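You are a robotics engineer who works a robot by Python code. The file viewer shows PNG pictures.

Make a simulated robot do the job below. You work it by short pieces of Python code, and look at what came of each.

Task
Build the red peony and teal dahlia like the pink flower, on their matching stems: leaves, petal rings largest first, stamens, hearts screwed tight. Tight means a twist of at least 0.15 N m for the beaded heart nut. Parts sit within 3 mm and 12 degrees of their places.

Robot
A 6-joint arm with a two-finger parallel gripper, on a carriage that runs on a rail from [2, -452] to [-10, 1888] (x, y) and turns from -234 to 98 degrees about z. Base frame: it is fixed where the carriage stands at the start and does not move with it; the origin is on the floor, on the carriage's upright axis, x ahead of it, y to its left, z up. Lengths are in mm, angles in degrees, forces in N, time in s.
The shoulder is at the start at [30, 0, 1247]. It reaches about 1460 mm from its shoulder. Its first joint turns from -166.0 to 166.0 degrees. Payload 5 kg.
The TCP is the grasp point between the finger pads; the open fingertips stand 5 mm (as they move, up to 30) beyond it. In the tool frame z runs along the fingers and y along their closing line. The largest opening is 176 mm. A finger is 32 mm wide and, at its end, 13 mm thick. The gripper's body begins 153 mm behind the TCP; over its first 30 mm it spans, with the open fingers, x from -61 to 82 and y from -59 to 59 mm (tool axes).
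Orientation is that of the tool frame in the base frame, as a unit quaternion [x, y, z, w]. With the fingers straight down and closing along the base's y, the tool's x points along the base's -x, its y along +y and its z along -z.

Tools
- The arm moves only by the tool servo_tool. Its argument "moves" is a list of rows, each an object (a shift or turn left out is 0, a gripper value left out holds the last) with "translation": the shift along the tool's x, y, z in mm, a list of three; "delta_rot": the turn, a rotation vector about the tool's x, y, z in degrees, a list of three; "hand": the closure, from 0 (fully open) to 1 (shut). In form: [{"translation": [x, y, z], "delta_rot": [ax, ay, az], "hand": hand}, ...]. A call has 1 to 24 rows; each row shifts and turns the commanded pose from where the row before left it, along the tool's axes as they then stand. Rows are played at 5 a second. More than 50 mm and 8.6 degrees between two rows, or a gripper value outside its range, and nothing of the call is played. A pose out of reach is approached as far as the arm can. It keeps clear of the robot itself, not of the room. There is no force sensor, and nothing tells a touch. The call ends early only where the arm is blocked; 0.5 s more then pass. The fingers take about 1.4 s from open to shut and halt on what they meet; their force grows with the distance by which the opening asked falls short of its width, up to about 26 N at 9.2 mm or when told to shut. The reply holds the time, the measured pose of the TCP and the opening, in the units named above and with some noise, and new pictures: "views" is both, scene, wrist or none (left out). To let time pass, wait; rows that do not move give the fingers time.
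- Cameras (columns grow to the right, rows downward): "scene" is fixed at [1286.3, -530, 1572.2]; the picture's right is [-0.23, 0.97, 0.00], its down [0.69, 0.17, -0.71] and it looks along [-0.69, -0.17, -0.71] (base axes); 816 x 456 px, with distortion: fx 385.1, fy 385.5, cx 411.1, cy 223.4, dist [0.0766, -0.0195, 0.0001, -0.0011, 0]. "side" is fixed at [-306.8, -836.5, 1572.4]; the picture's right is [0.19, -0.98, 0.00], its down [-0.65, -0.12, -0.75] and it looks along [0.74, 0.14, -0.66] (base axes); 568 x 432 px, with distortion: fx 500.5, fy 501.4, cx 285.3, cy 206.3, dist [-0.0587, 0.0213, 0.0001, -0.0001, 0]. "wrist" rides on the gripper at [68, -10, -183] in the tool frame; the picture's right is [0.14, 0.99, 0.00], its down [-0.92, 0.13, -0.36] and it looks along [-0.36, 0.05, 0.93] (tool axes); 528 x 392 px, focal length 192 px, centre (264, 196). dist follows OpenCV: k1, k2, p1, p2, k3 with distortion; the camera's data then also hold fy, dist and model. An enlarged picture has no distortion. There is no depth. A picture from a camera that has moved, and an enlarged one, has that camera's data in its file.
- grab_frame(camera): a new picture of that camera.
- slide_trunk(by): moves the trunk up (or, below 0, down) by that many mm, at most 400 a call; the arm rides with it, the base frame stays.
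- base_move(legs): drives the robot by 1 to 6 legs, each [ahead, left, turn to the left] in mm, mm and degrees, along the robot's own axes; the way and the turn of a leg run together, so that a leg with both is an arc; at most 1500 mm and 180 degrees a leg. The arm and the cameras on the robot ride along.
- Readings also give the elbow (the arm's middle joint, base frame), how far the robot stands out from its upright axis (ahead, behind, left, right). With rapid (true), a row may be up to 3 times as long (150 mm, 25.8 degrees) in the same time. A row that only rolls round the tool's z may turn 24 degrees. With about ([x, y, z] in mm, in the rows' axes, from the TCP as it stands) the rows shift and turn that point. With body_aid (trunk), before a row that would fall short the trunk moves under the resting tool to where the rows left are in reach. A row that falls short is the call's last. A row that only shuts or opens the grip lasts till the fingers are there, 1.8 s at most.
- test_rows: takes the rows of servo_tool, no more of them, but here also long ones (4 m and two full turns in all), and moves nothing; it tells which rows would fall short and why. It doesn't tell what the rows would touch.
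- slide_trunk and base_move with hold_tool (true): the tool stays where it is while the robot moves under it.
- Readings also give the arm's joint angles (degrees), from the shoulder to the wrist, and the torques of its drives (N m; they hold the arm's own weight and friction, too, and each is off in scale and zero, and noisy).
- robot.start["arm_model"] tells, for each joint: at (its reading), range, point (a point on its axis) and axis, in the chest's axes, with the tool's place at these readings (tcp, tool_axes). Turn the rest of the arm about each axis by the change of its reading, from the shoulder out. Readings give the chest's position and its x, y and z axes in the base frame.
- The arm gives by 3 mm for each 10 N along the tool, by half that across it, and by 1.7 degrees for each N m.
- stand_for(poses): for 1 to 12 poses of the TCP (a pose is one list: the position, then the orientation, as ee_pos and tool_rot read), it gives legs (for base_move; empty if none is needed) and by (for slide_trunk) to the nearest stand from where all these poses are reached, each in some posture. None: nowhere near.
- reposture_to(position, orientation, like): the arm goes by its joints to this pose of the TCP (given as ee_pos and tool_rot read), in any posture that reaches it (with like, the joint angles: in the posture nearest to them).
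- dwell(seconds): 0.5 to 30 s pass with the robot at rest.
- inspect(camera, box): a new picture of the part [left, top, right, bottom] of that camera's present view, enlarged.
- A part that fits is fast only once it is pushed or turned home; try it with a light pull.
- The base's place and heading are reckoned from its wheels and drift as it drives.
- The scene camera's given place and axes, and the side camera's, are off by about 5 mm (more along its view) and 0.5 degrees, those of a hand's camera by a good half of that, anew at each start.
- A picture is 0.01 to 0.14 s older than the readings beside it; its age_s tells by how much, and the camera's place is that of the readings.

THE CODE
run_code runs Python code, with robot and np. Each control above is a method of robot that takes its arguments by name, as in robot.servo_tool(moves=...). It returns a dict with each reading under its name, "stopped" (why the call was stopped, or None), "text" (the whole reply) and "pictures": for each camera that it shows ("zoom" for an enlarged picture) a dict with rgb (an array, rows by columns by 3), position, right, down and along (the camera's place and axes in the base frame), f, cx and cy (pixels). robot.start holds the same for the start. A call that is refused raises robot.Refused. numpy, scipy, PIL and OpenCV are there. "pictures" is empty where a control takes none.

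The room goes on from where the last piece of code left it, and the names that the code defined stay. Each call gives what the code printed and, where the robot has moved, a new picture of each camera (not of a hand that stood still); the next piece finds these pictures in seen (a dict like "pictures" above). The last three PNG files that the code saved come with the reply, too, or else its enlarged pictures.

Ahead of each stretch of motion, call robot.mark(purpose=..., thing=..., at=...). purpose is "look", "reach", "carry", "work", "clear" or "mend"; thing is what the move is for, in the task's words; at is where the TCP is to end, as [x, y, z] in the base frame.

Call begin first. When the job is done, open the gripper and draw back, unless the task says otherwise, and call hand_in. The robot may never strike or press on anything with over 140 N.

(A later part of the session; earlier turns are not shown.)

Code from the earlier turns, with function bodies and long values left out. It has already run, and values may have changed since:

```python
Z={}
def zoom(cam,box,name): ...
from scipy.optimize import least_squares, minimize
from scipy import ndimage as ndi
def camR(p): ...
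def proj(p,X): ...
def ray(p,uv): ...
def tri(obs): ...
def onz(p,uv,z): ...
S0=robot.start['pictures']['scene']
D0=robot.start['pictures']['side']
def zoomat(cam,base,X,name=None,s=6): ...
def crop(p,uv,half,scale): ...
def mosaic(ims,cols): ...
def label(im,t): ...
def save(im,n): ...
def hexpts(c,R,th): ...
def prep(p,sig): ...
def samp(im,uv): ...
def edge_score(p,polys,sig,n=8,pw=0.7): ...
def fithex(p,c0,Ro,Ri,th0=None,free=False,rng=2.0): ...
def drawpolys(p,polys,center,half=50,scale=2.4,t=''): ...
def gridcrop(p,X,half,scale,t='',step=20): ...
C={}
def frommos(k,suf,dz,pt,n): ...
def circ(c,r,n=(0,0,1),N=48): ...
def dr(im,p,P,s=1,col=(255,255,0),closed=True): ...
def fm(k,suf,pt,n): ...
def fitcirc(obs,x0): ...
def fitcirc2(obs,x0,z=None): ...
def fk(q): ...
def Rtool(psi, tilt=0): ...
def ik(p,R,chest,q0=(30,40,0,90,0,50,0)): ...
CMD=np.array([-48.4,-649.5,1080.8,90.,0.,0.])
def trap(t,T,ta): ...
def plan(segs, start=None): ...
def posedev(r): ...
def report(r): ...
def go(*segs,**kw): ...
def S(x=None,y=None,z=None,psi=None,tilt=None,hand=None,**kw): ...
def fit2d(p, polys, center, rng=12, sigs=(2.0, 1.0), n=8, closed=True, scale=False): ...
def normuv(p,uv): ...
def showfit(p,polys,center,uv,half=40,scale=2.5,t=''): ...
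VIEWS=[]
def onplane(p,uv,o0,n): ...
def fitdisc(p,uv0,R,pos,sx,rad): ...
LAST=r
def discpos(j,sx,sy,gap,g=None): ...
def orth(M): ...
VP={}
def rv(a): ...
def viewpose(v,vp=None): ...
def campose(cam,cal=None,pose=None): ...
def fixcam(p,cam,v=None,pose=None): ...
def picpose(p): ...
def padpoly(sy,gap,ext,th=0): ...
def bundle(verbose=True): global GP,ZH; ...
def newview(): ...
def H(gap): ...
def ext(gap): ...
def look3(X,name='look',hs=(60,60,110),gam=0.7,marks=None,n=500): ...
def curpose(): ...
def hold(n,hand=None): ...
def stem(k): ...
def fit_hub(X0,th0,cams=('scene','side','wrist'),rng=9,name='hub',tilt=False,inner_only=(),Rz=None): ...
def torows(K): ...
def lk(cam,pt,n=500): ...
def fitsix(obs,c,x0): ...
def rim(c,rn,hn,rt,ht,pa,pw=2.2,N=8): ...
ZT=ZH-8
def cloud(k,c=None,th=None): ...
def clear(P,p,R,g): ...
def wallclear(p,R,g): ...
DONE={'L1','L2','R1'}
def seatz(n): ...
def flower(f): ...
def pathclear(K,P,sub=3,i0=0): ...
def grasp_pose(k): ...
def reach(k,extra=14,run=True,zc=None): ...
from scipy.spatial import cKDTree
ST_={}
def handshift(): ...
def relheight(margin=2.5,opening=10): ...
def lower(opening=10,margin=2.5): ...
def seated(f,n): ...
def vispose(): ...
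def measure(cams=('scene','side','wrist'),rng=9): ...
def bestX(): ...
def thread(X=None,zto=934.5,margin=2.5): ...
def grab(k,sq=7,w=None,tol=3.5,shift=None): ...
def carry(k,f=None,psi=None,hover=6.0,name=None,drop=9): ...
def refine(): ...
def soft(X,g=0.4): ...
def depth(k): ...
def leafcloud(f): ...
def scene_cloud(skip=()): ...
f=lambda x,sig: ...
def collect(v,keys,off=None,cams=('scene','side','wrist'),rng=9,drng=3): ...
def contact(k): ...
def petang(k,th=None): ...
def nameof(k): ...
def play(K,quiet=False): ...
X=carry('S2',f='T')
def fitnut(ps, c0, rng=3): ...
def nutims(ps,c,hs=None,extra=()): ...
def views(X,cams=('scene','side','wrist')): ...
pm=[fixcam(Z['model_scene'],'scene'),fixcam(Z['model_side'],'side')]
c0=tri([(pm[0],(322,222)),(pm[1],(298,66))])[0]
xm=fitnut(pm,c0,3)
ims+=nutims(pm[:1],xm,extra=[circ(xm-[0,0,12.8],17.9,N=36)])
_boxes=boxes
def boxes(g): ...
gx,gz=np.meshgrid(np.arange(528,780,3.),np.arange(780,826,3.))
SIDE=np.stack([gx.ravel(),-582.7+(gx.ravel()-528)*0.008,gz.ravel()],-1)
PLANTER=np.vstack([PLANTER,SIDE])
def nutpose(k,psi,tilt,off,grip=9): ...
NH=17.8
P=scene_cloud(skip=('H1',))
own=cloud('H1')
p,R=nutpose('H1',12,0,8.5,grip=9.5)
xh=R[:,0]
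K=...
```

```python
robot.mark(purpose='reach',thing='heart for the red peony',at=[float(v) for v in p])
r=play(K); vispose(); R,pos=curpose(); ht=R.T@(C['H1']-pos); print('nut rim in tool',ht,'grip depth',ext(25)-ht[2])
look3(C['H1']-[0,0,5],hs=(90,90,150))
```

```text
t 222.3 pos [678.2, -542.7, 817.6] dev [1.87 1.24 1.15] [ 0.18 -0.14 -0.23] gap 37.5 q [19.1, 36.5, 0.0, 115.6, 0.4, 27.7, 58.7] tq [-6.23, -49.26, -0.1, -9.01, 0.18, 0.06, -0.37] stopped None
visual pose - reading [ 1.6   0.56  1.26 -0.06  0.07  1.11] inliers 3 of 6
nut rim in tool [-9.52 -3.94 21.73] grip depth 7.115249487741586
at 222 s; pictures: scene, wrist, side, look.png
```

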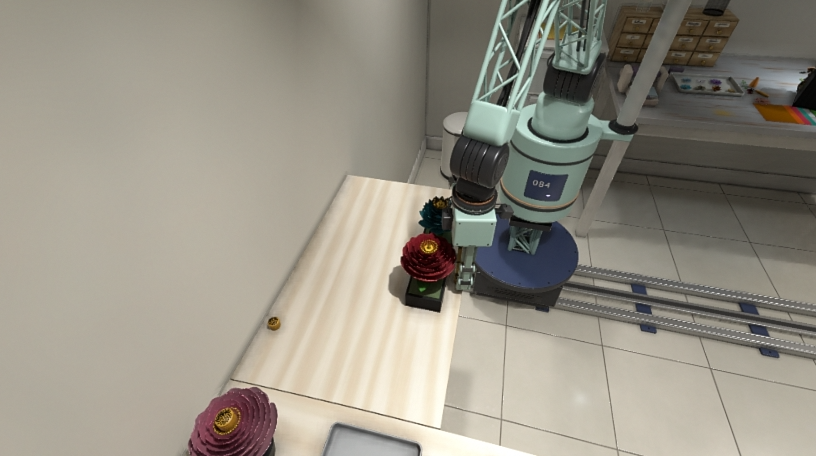

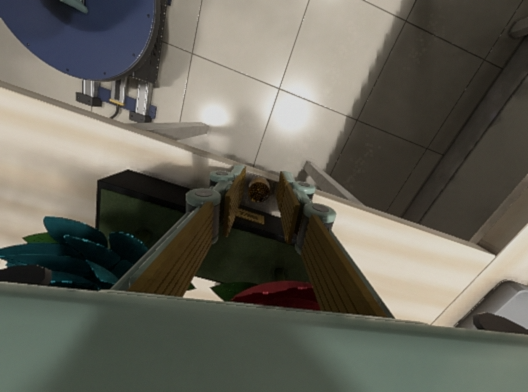

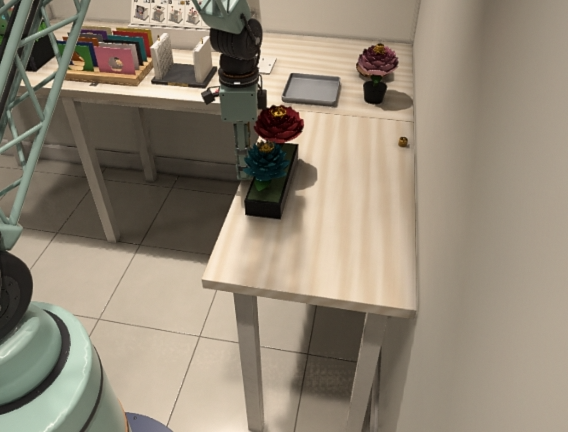

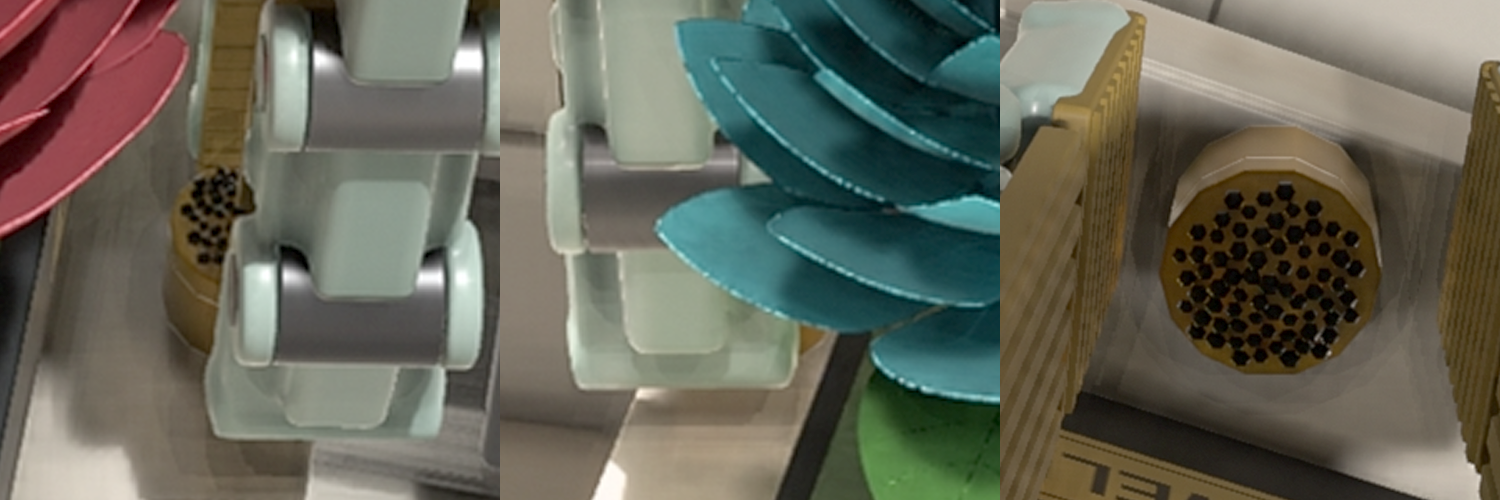

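```python
VP[len(VIEWS)-1]=np.zeros(6)
zoom('wrist',[215,195,303,261],'label')
R,pos=curpose(); ps=views(C['H1'],('wrist',))
uv,s,x=fit2d(ps[0],[circ(C['H1'],12.35,N=16)],C['H1'],rng=18,n=3); ht=R.T@(onz(ps[0],uv,C['H1'][2])-pos); print(ht,s)
sh=R@np.array([0,ht[1]*0.8,0])+[0,0,-0.5]
grab('H1',sq=8,w=24.8,shift=sh)
R,pos=curpose(); ps=views(C['H1'],('wrist',))
uv,s,x=fit2d(ps[0],[circ(C['H1'],12.35,N=16)],C['H1'],rng=18,n=3); ht=R.T@(onz(ps[0],uv,C['H1'][2])-pos); print(ht,s)
ST_.update(k='H1',f='R',ht=np.array([ht[0],0,ht[2]]))
save(showfit(ps[0],[circ(C['H1'],12.35,N=16)],C['H1'],uv,half=130,scale=2),'hand')
```

```text
label 5.94 times; it has an f, cx and cy of its own (392, 528, 3) 1142.4 293.7 5.9
[-9.75 -1.47 20.47] 1.4869067668914795
t 224.0 pos [676.8, -544.6, 817.3] dev [ 1.62 -0.42  1.35] [ 0.11 -0.23 -0.23] gap 25.0 q [19.3, 36.5, 0.0, 115.7, 0.4, 27.6, 58.5] tq [-3.98, -47.68, -0.47, -8.71, 0.28, 0.16, -0.18] stopped None
expected width 24.8 got 25.0
[-8.55  0.1  20.19] 1.4439585208892822
at 224 s; pictures: scene, wrist, side, label.png, hand.png
```

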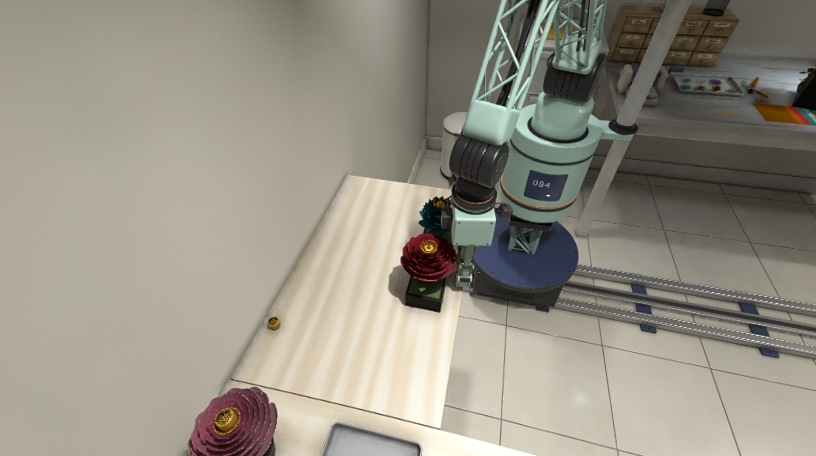

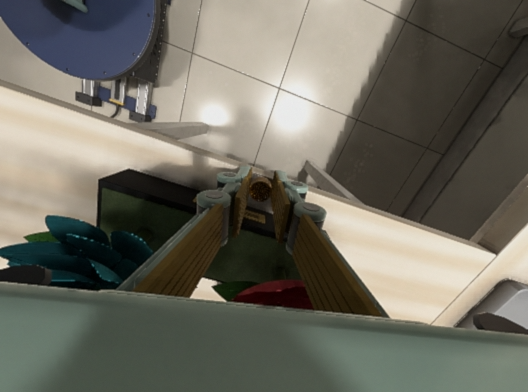

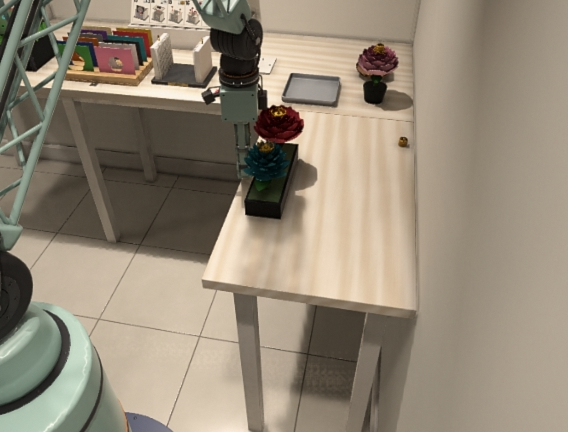

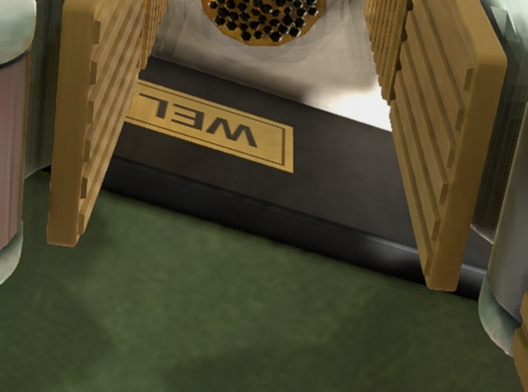

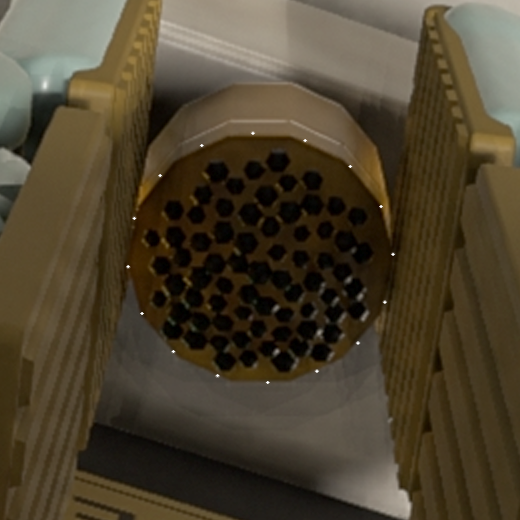

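```python
def nutcloud(ht,R0_): return np.vstack([circ([0,0,-z],12.6,N=16) for z in (0,6,12,17.8)])@R0_+ht
def partclear(K,own,P):
    tree=cKDTree(P); Kf=np.array([np.interp(np.linspace(0,len(K)-1,(len(K)-1)*3+1),np.arange(len(K)),K[:,i]) for i in range(6)]).T
    d=np.array([tree.query(q[:3]+own@Rtool(q[3],q[4]).T)[0].min() for q in Kf]); return d.min().round(1),d.argmin()/3,len(K)-1
CMD[:3]+=[0.8,0,0.5]
ht=ST_['ht']; DONE.add('H1'); P=np.vstack([scene_cloud(),circ(np.r_[stem('R')[:2],947],19,N=24),circ(np.r_[stem('T')[:2],947],19,N=24)])
p=stem('R')+[0,0,6+NH]-Rtool(91)@ht; q=CMD[:3]+Rtool(CMD[3])[:,0]*10; own=nutcloud(ht,Rtool(CMD[3]))
for ov in (0.8,0.7,0.6,0.5,0.4):
    K=plan([S(z=p[2]+9),S(q[0],q[1],ov=1.15,v=25),S(p[0],p[1],psi=91,ov=ov,v=190),S(z=p[2],ov=0.3,v=30)]); Kg=K.copy(); Kg[:,5]=H(25)
    a_=pathclear(Kg,P); b_=partclear(K,own,P); print(ov,a_,b_)
    if a_[0]>7 and b_[0]>7: break
robot.mark(purpose='carry',thing='heart for the red peony',at=[float(p[0]),float(p[1]),float(p[2]-6)])
r=play(K)
def measure_nut(rng=2):
    vispose(); R,pos=curpose(); X0=pos+R@ST_['ht']; ps=views(X0); X=fitnut(ps,X0,rng); ST_['X']=X
    print('nut rim',X,'offset',X-stem(ST_['f']),'in tool',R.T@(X-pos)); save(mosaic(nutims(ps,X),3),'nut'); return X
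X=measure_nut()
```

```text
0.8 (7.7, 1.3, 17, np.float64(266.8)) (np.float64(10.6), np.float64(4.333333333333333), 17)
t 227.7 pos [718.0, -623.0, 997.9] dev [0.3  0.15 1.63] [-0.23 -0.   -0.2 ] gap 25.0 q [23.8, 29.3, 0.0, 100.2, -0.3, 50.3, -24.4] tq [-4.26, -47.43, -0.23, -16.79, -0.04, 0.2, -0.14] stopped None
visual pose - reading [-0.42 -0.48 -1.74 -0.02 -0.03 -0.01] inliers 8 of 8
nut rim [ 725.89 -623.39  977.33] offset [-0.36 -0.39 25.05] in tool [-8.3   0.06 18.84]
at 228 s; pictures: scene, wrist, side, nut.png
```

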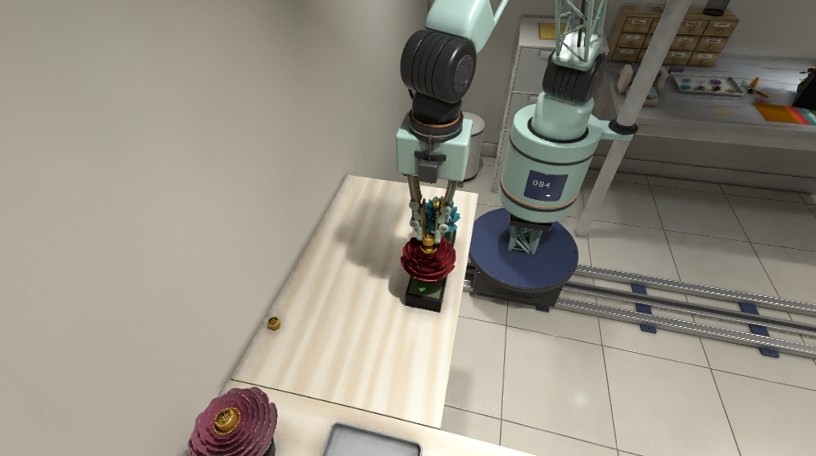

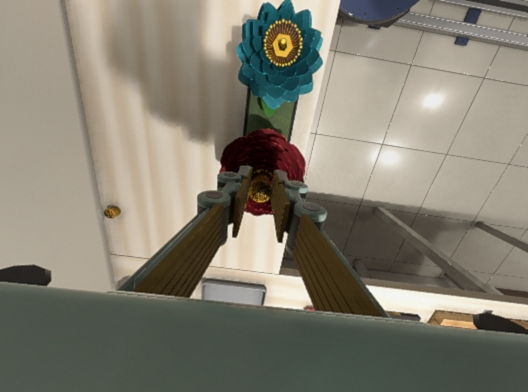

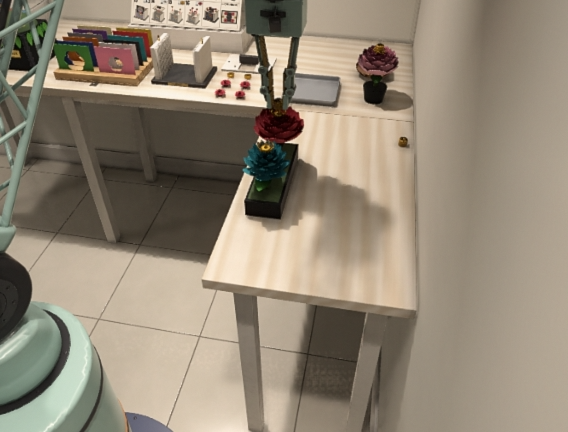

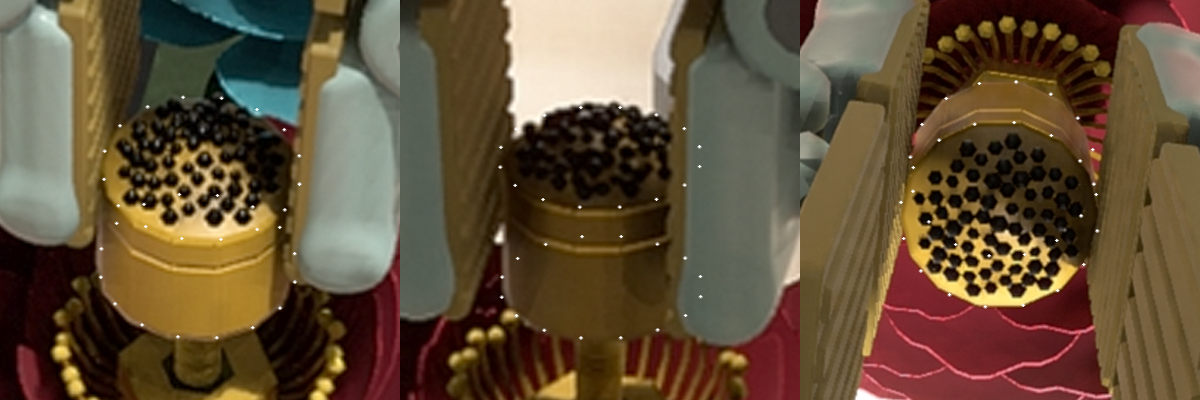

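```python
ST_['ht']=np.array([-8.3,0,18.9]); z0=CMD[2]; X0=X.copy()
r=go(S(CMD[0]+0.15,CMD[1]+0.2,z=CMD[2]-10.5,v=20))
X=measure_nut(); print('nut sank',X0[2]-X[2],'of',z0-CMD[2],'; bottom below tip',stem('R')[2]-(X[2]-NH))
```

```text
t 229.0 pos [716.7, -623.5, 985.0] dev [-1.15 -0.55 -0.77] [-0.34 -0.35 -0.2 ] gap 25.0 q [23.8, 29.7, 0.0, 101.0, -0.2, 48.9, -24.5] tq [-2.27, -46.11, -0.41, -14.71, -0.22, 0.76, -0.27] stopped None
visual pose - reading [ 0.62  0.66  0.12  0.    0.03 -0.  ] inliers 8 of 8
nut rim [ 725.8  -622.93  966.33] offset [-0.45  0.08 14.06] in tool [-8.37 -0.09 18.84]
nut sank 10.996409480529564 of 10.5 ; bottom below tip 3.7420706117795817
at 229 s; pictures: scene, wrist, side, nut.png
```

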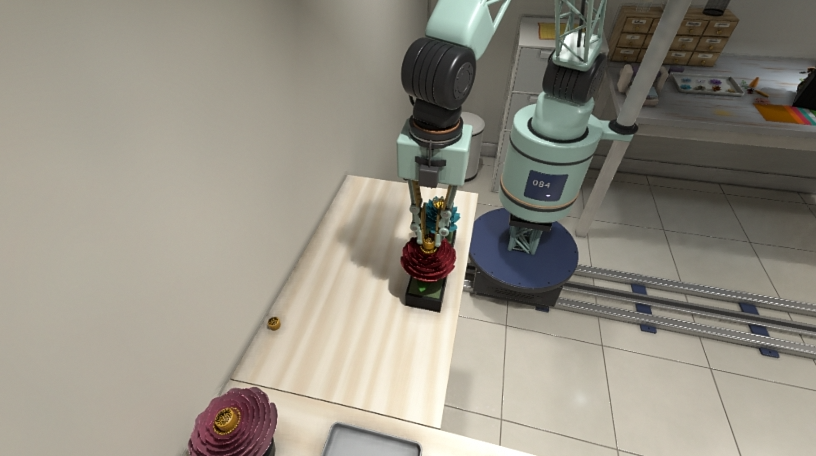

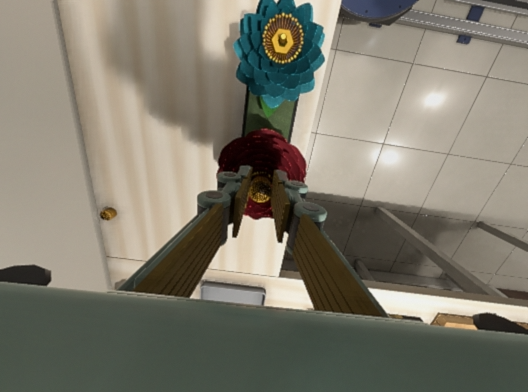

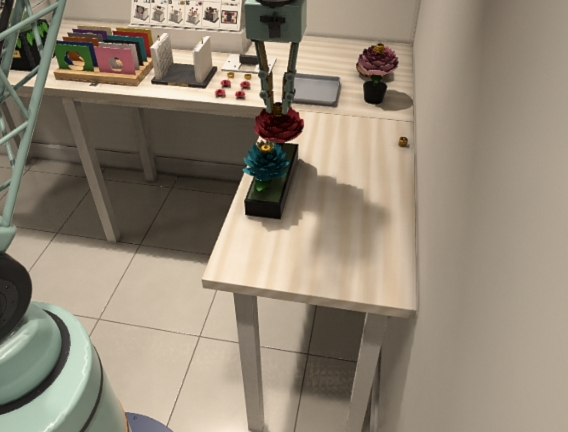

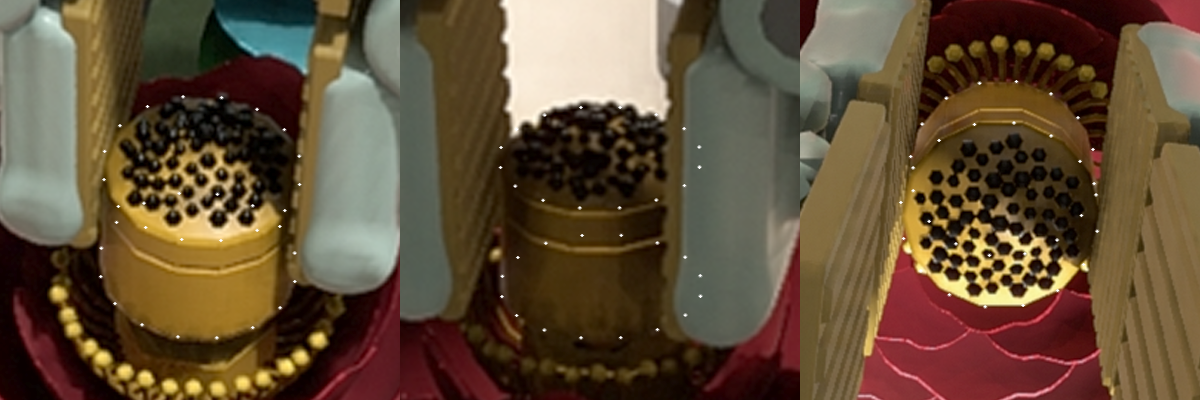

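```python
z0=CMD[2]; X0=X.copy()
r=go(S(CMD[0]+0.3,CMD[1],z=CMD[2]-4.5,v=15))
X=measure_nut(); print('nut sank',X0[2]-X[2],'of',z0-CMD[2],'; bottom below tip',stem('R')[2]-(X[2]-NH))
```

```text
t 230.1 pos [717.9, -623.6, 983.4] dev [-0.25 -0.65  2.13] [-0.23 -0.35  0.03] gap 25.0 q [23.8, 29.9, 0.0, 101.1, -0.1, 48.6, -24.5] tq [-2.39, -43.7, -0.27, -12.48, -0.33, 0.79, -0.22] stopped None
visual pose - reading [ 0.04  0.61 -1.12 -0.04 -0.   -0.04] inliers 8 of 8
nut rim [ 726.59 -622.66  963.41] offset [ 0.35  0.35 11.14] in tool [-8.54  0.27 18.92]
nut sank 2.91974062097745 of 4.5 ; bottom below tip 6.661811232757032
at 230 s; pictures: scene, wrist, side, nut.png
```

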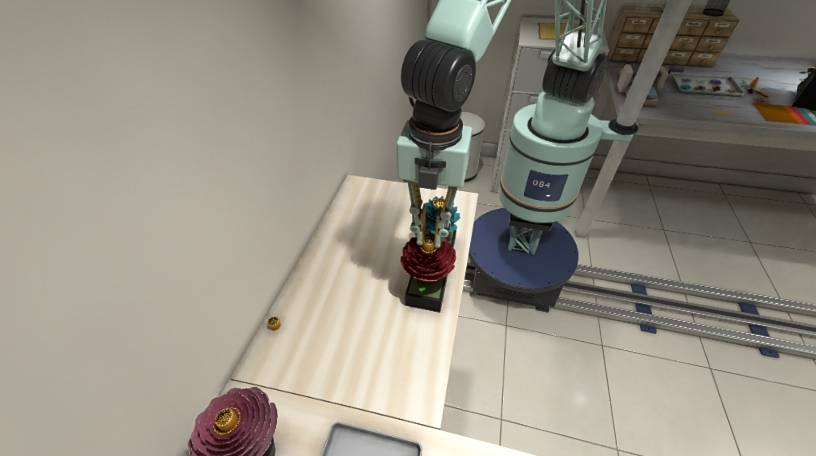

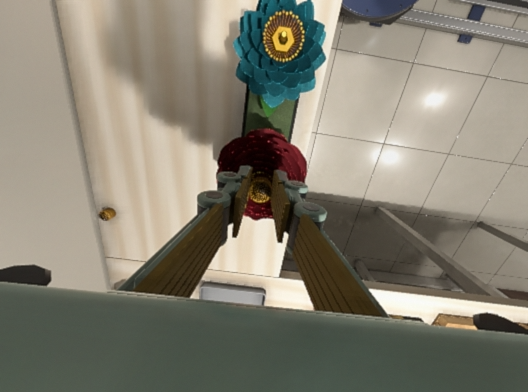

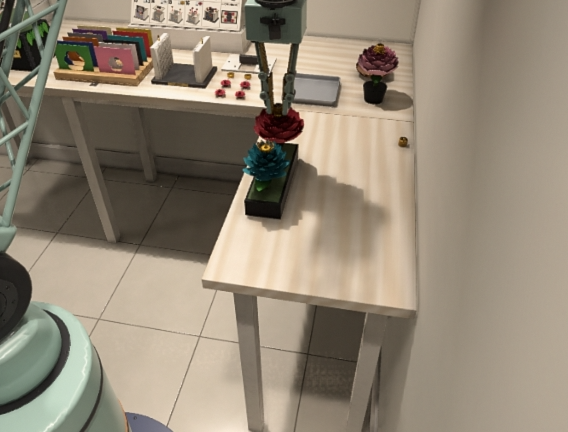

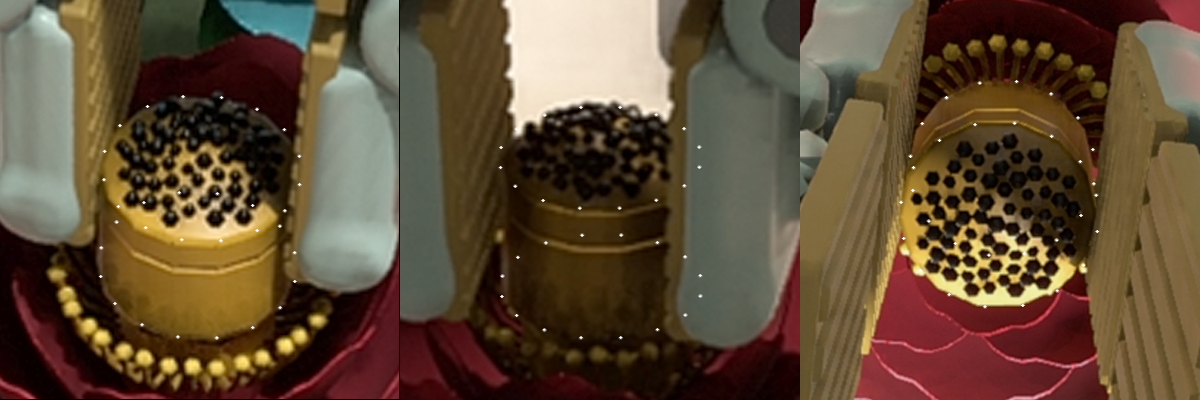

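```python
def roll(deg,dz=0.0,about=None,hand=None,step=23.5,quiet=False,ease=True):
    # deg>0: clockwise seen from above; dz>0: down
    global CMD,LAST
    n=int(np.ceil(abs(deg)/step))+(1 if ease and abs(deg)>step else 0); w=np.ones(n)
    if ease and n>2: w[0]=w[-1]=0.5
    w/=w.sum(); h=CMD[5] if hand is None else hand
    rows=[dict(translation=[0,0,round(float(dz*a),4)],delta_rot=[0,0,round(float(deg*a),4)],hand=round(float(h),4)) for a in w]
    kw={} if about is None else dict(about=[float(v) for v in about])
    r=robot.servo_tool(moves=rows,**kw); LAST=r
    a=np.zeros(3) if about is None else np.array(about); c=CMD[:3]+Rtool(CMD[3])@a
    CMD[3]-=deg; CMD[:3]=c-Rtool(CMD[3])@a-[0,0,dz]; CMD[5]=h
    if not quiet or r['stopped']: report(r)
    if r['stopped']: print(r['text']); raise RuntimeError('stopped')
    return r
robot.mark(purpose='work',thing='heart for the red peony',at=[726.3,-623.0,982.0])
X0=X.copy(); ST_['ht']=np.array([-8.5,0,18.9])
r=roll(180,0.6,about=[-8.5,0,19],step=18)
X=measure_nut(); print('advance',X0[2]-X[2])
```

```text
Traceback (most recent call last):
  File "code102", line 18, in <module>
    r=roll(180,0.6,about=[-8.5,0,19],step=18)
  File "code102", line 10, in roll
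    r=robot.servo_tool(moves=rows,**kw); LAST=r
Refused: row 2 steps farther than a row can; nothing moved
at 230 s; pictures: scene, wrist, side
```

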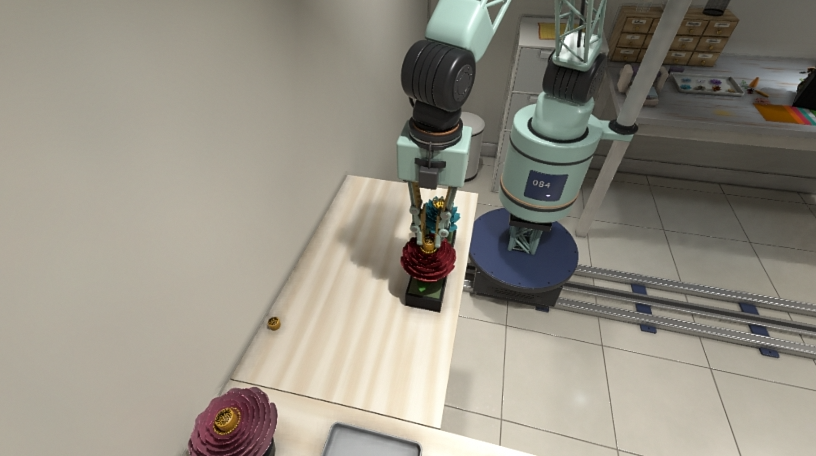

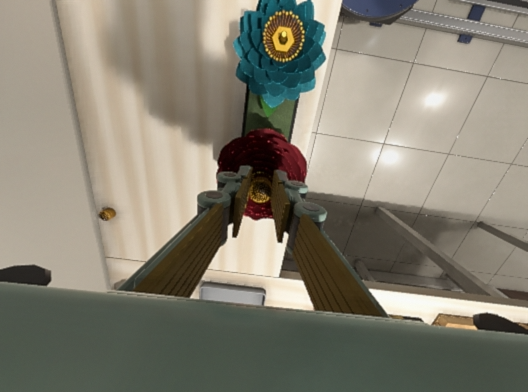

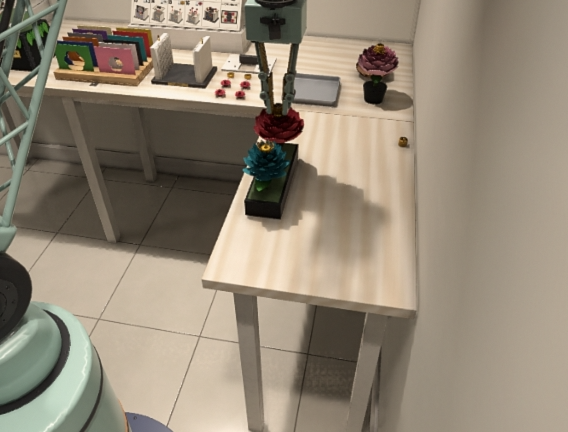

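```python
r=roll(180,0.6,about=[-8.5,0,19],step=8.4)
X=measure_nut(); print('advance',X0[2]-X[2])
```

```text
t 235.1 pos [736.1, -621.9, 980.8] dev [0.95 0.76 0.13] [-0.23 -0.12  0.03] gap 24.3 q [23.2, 31.2, 0.0, 98.7, -0.1, 50.0, 155.8] tq [-2.13, -48.14, -0.09, -10.76, 0.22, 1.12, -0.51] stopped None
visual pose - reading [-1.02 -0.74  0.62  0.05 -0.02  0.  ] inliers 7 of 7
nut rim [ 726.44 -622.98  962.7 ] offset [ 0.19  0.02 10.43] in tool [-8.69  0.13 18.7 ]
advance 0.7105424564199438
at 235 s; pictures: scene, wrist, side, nut.png
```

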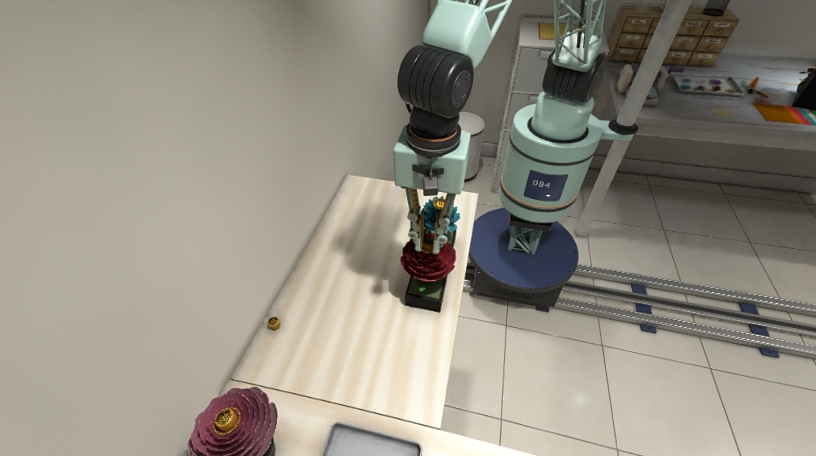

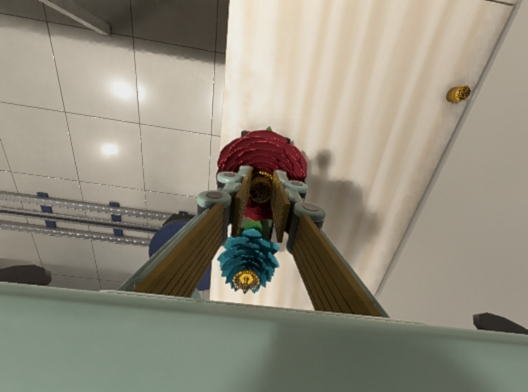

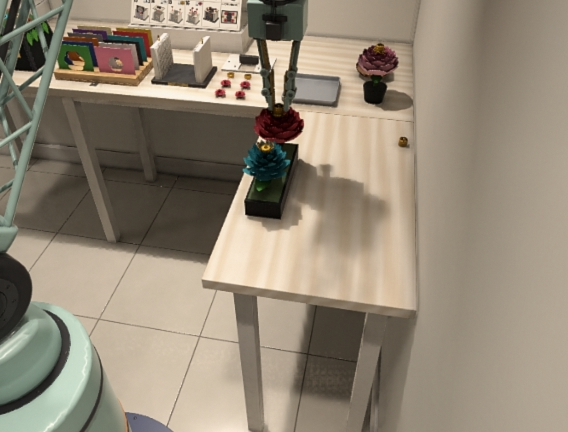

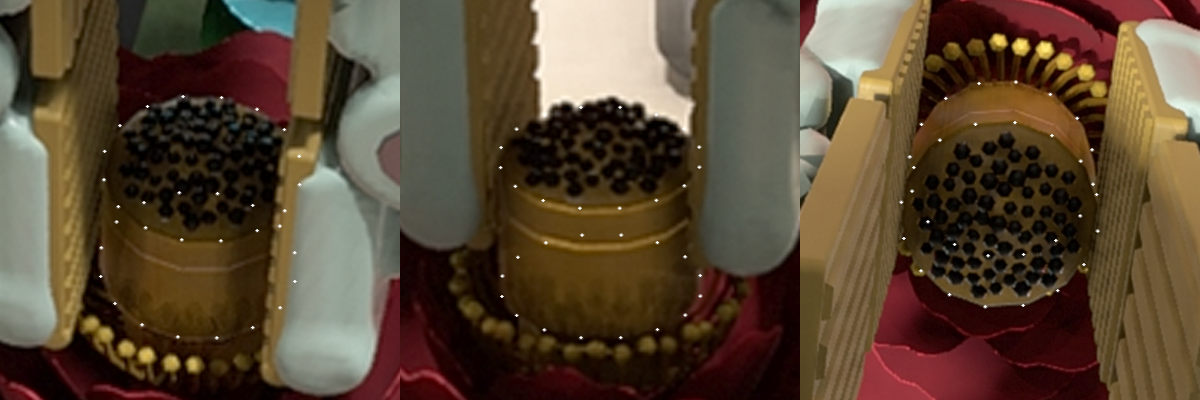

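```python
s=stem('R')
r=go(S(hand=H(35),T=0.2),S(s[0]+0.5,s[1],980.8,ov=0.1,v=30))
r=roll(-320)
ST_['ht']=np.array([0,0,18.0]); vispose(); R,pos=curpose(); ps=views(np.r_[s[:2],962.7]); X=fitnut(ps,np.r_[s[:2],962.7],1); print('nut',X,'tool - stem',pos-s); save(mosaic(nutims(ps,X),3),'nut')
```

```text
t 236.9 pos [727.2, -622.5, 979.9] dev [ 0.46  0.51 -0.9 ] [-0.23 -0.23 -0.08] gap 35.5 q [23.6, 30.7, 0.0, 99.9, -0.1, 49.3, 155.7] tq [-4.58, -46.06, -1.42, -14.48, 0.26, 0.05, -0.12] stopped None
t 241.3 pos [725.9, -623.5, 981.8] dev [-0.84 -0.49  1.  ] [-0.03  0.25 -0.01] gap 35.5 q [23.5, 30.7, 0.0, 99.7, -0.1, 49.7, -164.4] tq [-3.52, -48.02, -0.77, -13.44, 0.31, 0.41, -0.05] stopped None
visual pose - reading [ 0.06  0.98 -0.55 -0.02  0.01  0.05] inliers 3 of 5
nut [ 726.33 -622.83  961.83] tool - stem [-0.28  0.49 28.97]
at 241 s; pictures: scene, wrist, side, nut.png
```

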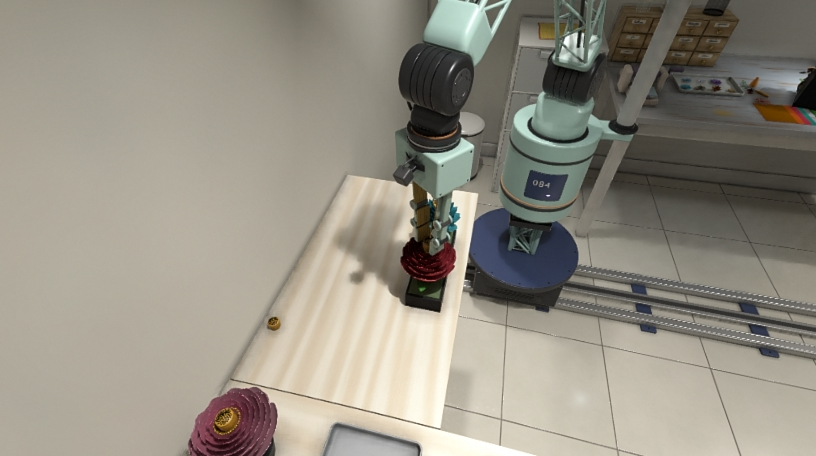

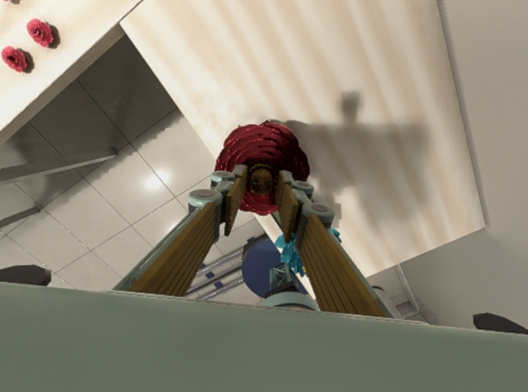

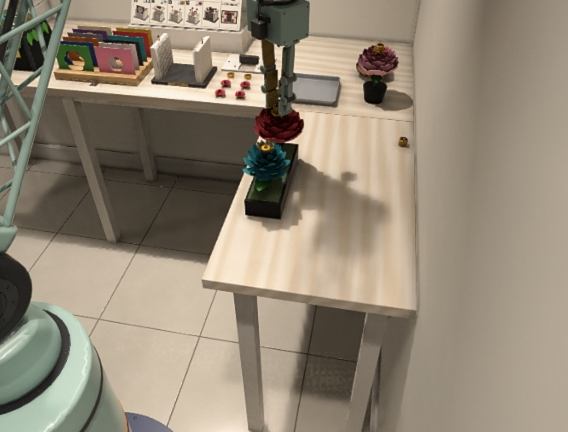

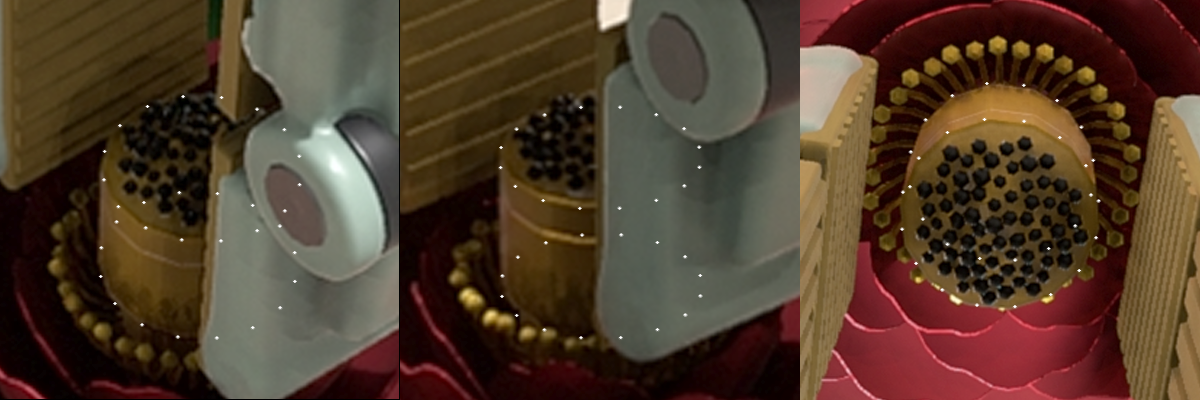

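```python
def beads(zrim):
    # the heart's top, unrolled about its axis in the tool's frame
    R=Rtool(CMD[3],CMD[4]); s=stem(ST_['f']); pos=np.r_[s[:2],CMD[2]]
    Wb=robot.grab_frame(camera='wrist')['pictures']['wrist']; c=np.r_[s[:2],zrim]
    p=fixcam(zoomat('wrist',fixcam(Wb,'wrist',pose=(R,pos)),c),'wrist',pose=(R,pos))
    uv,sc,x=fit2d(p,[circ(c,12.35,N=16)],c,rng=15,n=3); sh=uv-proj(p,c)
    a=np.radians(np.arange(360)); rr=np.arange(2,10.6,0.25)
    Q=c+(rr[:,None,None]*(np.cos(a)[None,:,None]*R[:,0]+np.sin(a)[None,:,None]*R[:,1])); Q[...,2]+=0.9+2.0*(1-(rr[:,None]/12)**2)
    g=samp(np.log(p['rgb'].astype(np.float32)+6),proj(p,Q)+sh)[:,0].reshape(len(rr),360)
    g=ndi.gaussian_filter(g,(1,1),mode='wrap')-ndi.gaussian_filter(g,(5,14),mode='wrap')
    return g*np.sqrt(rr[:,None]),showfit(p,[circ(c,12.35,N=16)],c,uv,half=110,scale=1.8)
def slip(a,b):
    cc=np.fft.ifft(np.fft.fft(b,axis=1)*np.conj(np.fft.fft(a,axis=1)),axis=1).real.sum(0)/np.sqrt((a*a).sum()*(b*b).sum())
    i=int(cc.argmax()); return (-i)%360 if (-i)%360<340 else (-i)%360-360,round(float(cc[i]),2)   # degrees the heart lagged behind the hand
def nutz(z0):
    s=stem(ST_['f']); c=np.r_[s[:2],z0]; ps=views(c,('scene','side')); zs=np.arange(-3,3.01,.1)
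    best=max((sum(edge_score(p,[circ(c+[dx,0,z],12.35,N=16),circ(c+[dx,0,z-4.6],12.5,N=16)],0.9,n=3) for p in ps),z,dx) for z in zs for dx in (0,0.3,0.6))
    c2=c+[best[2],0,best[1]]; return c2[2],nutims(ps,c2)
def stroke(deg,zrim,sq=5.0,step=23.5):
    hold(3,H(24.6-sq)); b0,i0=beads(zrim)
    r=roll(deg,step=step); b1,i1=beads(zrim-1); z,ims=nutz(zrim-1.2)
    print('lag behind the hand',slip(b0,b1),'rim z',round(z,2),'above seat',round(z-NH-940.7,2)); save(mosaic([i0,i1]+ims,4),'stroke'); return z
zr=stroke(320,962.6)
```

```text
t 242.4 pos [726.0, -623.4, 981.7] dev [-0.74 -0.39  0.9 ] [-0.03  0.25 -0.01] gap 24.6 q [23.5, 30.7, 0.0, 99.7, -0.1, 49.7, -164.4] tq [-4.61, -47.44, -1.13, -14.57, 0.11, 0.3, -0.29] stopped None
t 247.2 pos [727.4, -622.9, 980.3] dev [ 0.66  0.11 -0.5 ] [-0.    0.11  0.15] gap 24.6 q [23.6, 30.8, 0.0, 99.6, 0.0, 49.7, 155.4] tq [-2.78, -50.46, 0.61, -18.58, -0.02, -0.23, -0.16] stopped None
lag behind the hand (2, 0.69) rim z 961.9 above seat 3.4
at 247 s; pictures: scene, wrist, side, stroke.png
```

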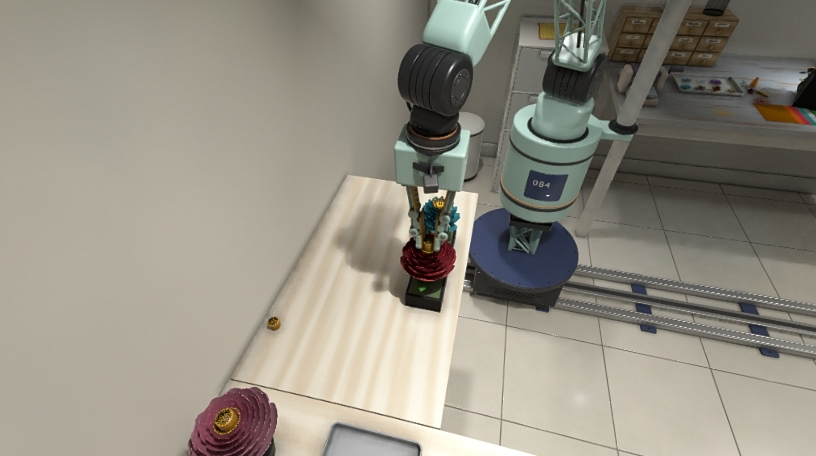

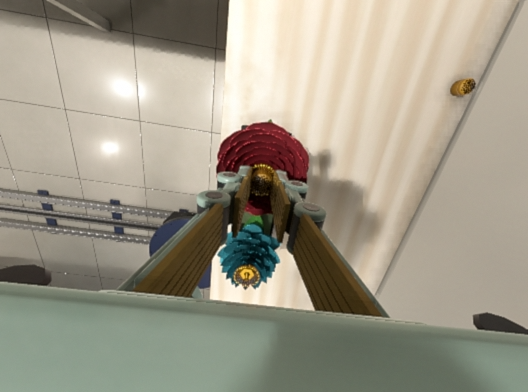

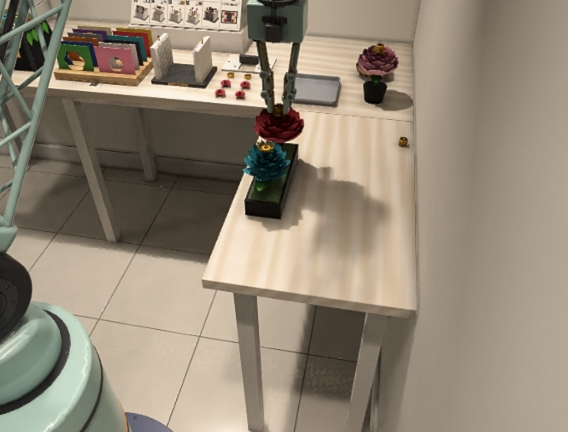

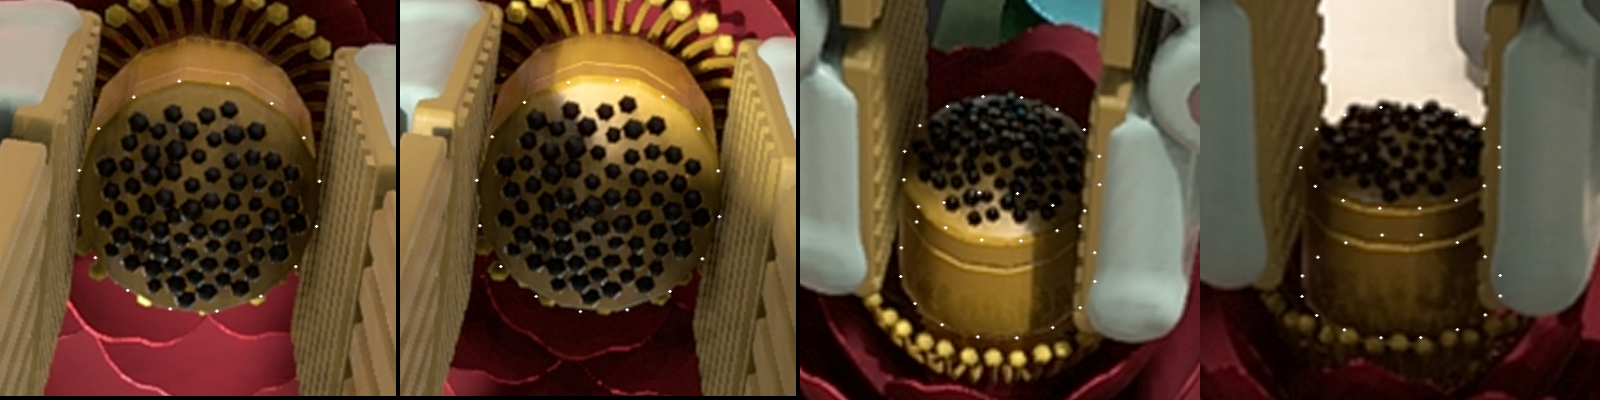

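```python
def windback(deg=320):
    global CMD,LAST
    n=int(np.ceil(deg/23.5))+1; w=np.ones(n); w[0]=w[-1]=0.5; w/=w.sum(); h=round(H(34),4)
    rows=[dict(hand=h),dict(hand=h)]+[dict(delta_rot=[0,0,round(float(-deg*a),4)],hand=h) for a in w]
    r=robot.servo_tool(moves=rows); LAST=r; CMD[3]+=deg; CMD[5]=h; report(r); assert not r['stopped']
for i in range(2):
    windback(); zr=stroke(320,zr)
```

```text
t 252.6 pos [727.6, -623.2, 980.7] dev [ 0.86 -0.19 -0.1 ] [ 0.    0.   -0.15] gap 34.4 q [23.6, 30.8, 0.0, 99.5, 0.1, 49.8, -164.6] tq [-3.52, -47.93, -1.36, -14.57, 0.33, 0.33, -0.27] stopped None
t 253.6 pos [727.8, -622.7, 980.8] dev [1.06 0.31 0.  ] [ 0.    0.   -0.15] gap 24.8 q [23.6, 30.8, 0.0, 99.5, 0.1, 49.8, -164.6] tq [-2.4, -46.98, -0.82, -13.04, -0.22, 0.01, -0.11] stopped None
t 257.8 pos [727.9, -623.2, 980.0] dev [ 1.16 -0.19 -0.8 ] [-0.23  0.11 -0.31] gap 24.8 q [23.4, 30.8, 0.0, 99.7, -0.4, 49.5, 156.1] tq [-6.11, -48.41, -0.99, -14.55, 0.64, 0.4, -0.17] stopped None
lag behind the hand (138, 0.6) rim z 960.7 above seat 2.2
t 262.7 pos [726.8, -624.2, 983.0] dev [ 0.06 -1.19  2.2 ] [0.   0.   0.21] gap 34.4 q [23.6, 30.7, 0.0, 99.7, 0.1, 49.6, -164.8] tq [-3.67, -46.77, -0.12, -14.77, 0.32, 0.23, -0.18] stopped None
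t 263.8 pos [726.7, -624.4, 982.8] dev [-0.04 -1.39  2.  ] [0.   0.   0.21] gap 25.4 q [23.6, 30.7, 0.0, 99.7, 0.1, 49.6, -164.8] tq [-4.65, -47.63, -0.33, -14.3, 0.2, 0.22, -0.05] stopped None
t 268.0 pos [726.3, -623.0, 981.2] dev [-0.44  0.01  0.4 ] [-0.12  0.11 -0.31] gap 25.4 q [23.5, 30.8, 0.0, 99.6, -0.2, 49.8, 155.9] tq [-4.54, -49.64, 0.28, -20.09, 0.29, -0.56, -0.39] stopped None
lag behind the hand (1, 0.68) rim z 960.1 above seat 1.6
at 268 s; pictures: scene, wrist, side, stroke.png
```

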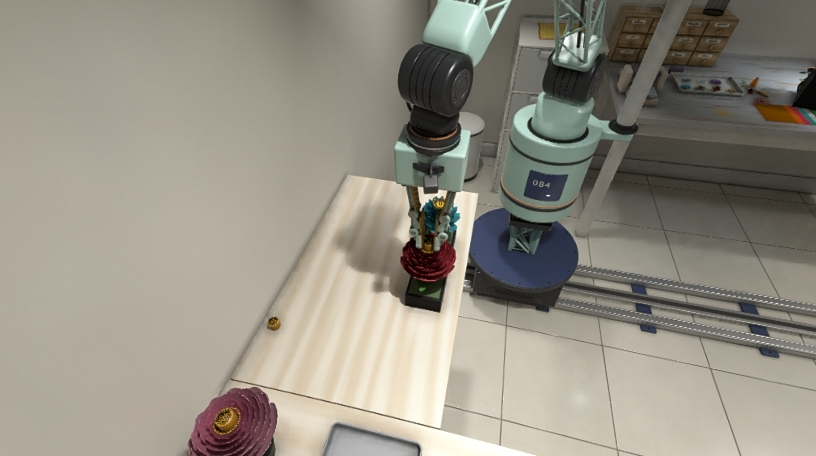

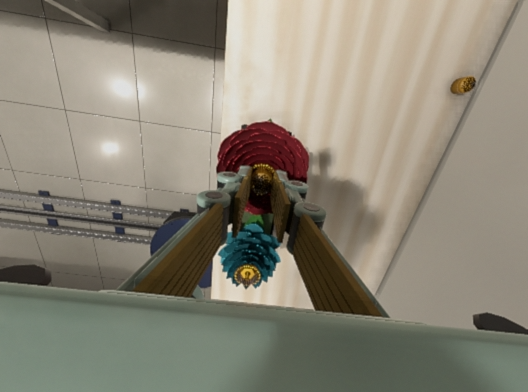

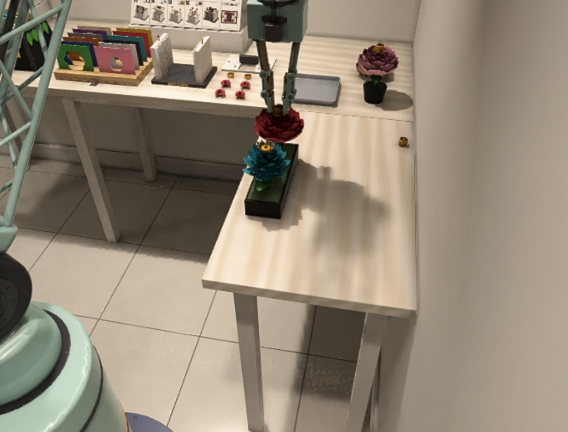

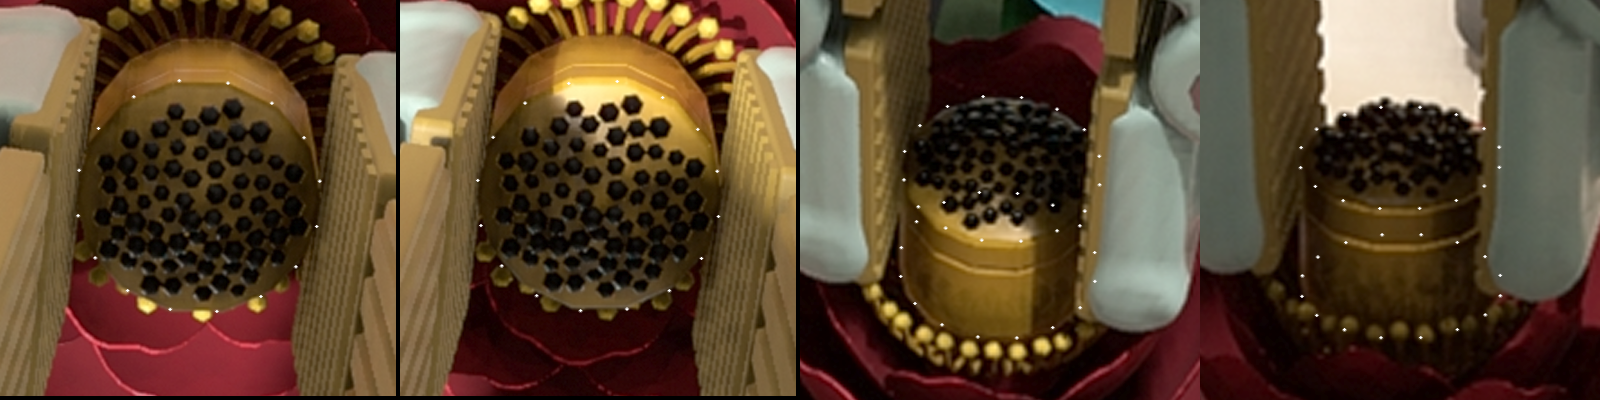

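```python
def slip(a,b):
    cc=np.fft.ifft(np.fft.fft(b,axis=1)*np.conj(np.fft.fft(a,axis=1)),axis=1).real.sum(0)/np.sqrt((a*a).sum()*(b*b).sum())
    pk=[i for i in range(360) if cc[i]>cc[i-1] and cc[i]>=cc[(i+1)%360]]; pk.sort(key=lambda i:-cc[i])
    return [((-i)%360 if (-i)%360<345 else (-i)%360-360,round(float(cc[i]),2)) for i in pk[:4]]
windback(); zr=stroke(320,zr)
```

```text
t 272.9 pos [726.0, -623.1, 981.3] dev [-0.74 -0.09  0.5 ] [-0.11  0.04  0.21] gap 34.1 q [23.6, 30.7, 0.0, 99.7, 0.0, 49.6, -164.7] tq [-4.74, -46.4, -0.58, -14.97, 0.11, 0.43, -0.06] stopped None
t 274.1 pos [726.5, -622.9, 981.0] dev [-0.24  0.11  0.2 ] [0.  0.  0.1] gap 25.0 q [23.6, 30.8, 0.0, 99.7, 0.0, 49.6, -164.7] tq [-4.43, -47.04, -0.41, -15.48, -0.09, 0.14, -0.22] stopped None
t 278.3 pos [724.6, -622.8, 980.3] dev [-2.14  0.21 -0.5 ] [ 0.23  0.   -0.31] gap 25.0 q [23.6, 30.8, 0.0, 99.7, 0.2, 49.6, 155.6] tq [-3.21, -48.49, 0.41, -17.5, 0.14, -1.41, -0.32] stopped None
lag behind the hand [(11, 0.7), (234, 0.56), (149, 0.55), (96, 0.45)] rim z 959.3 above seat 0.8
at 278 s; pictures: scene, wrist, side, stroke.png
```

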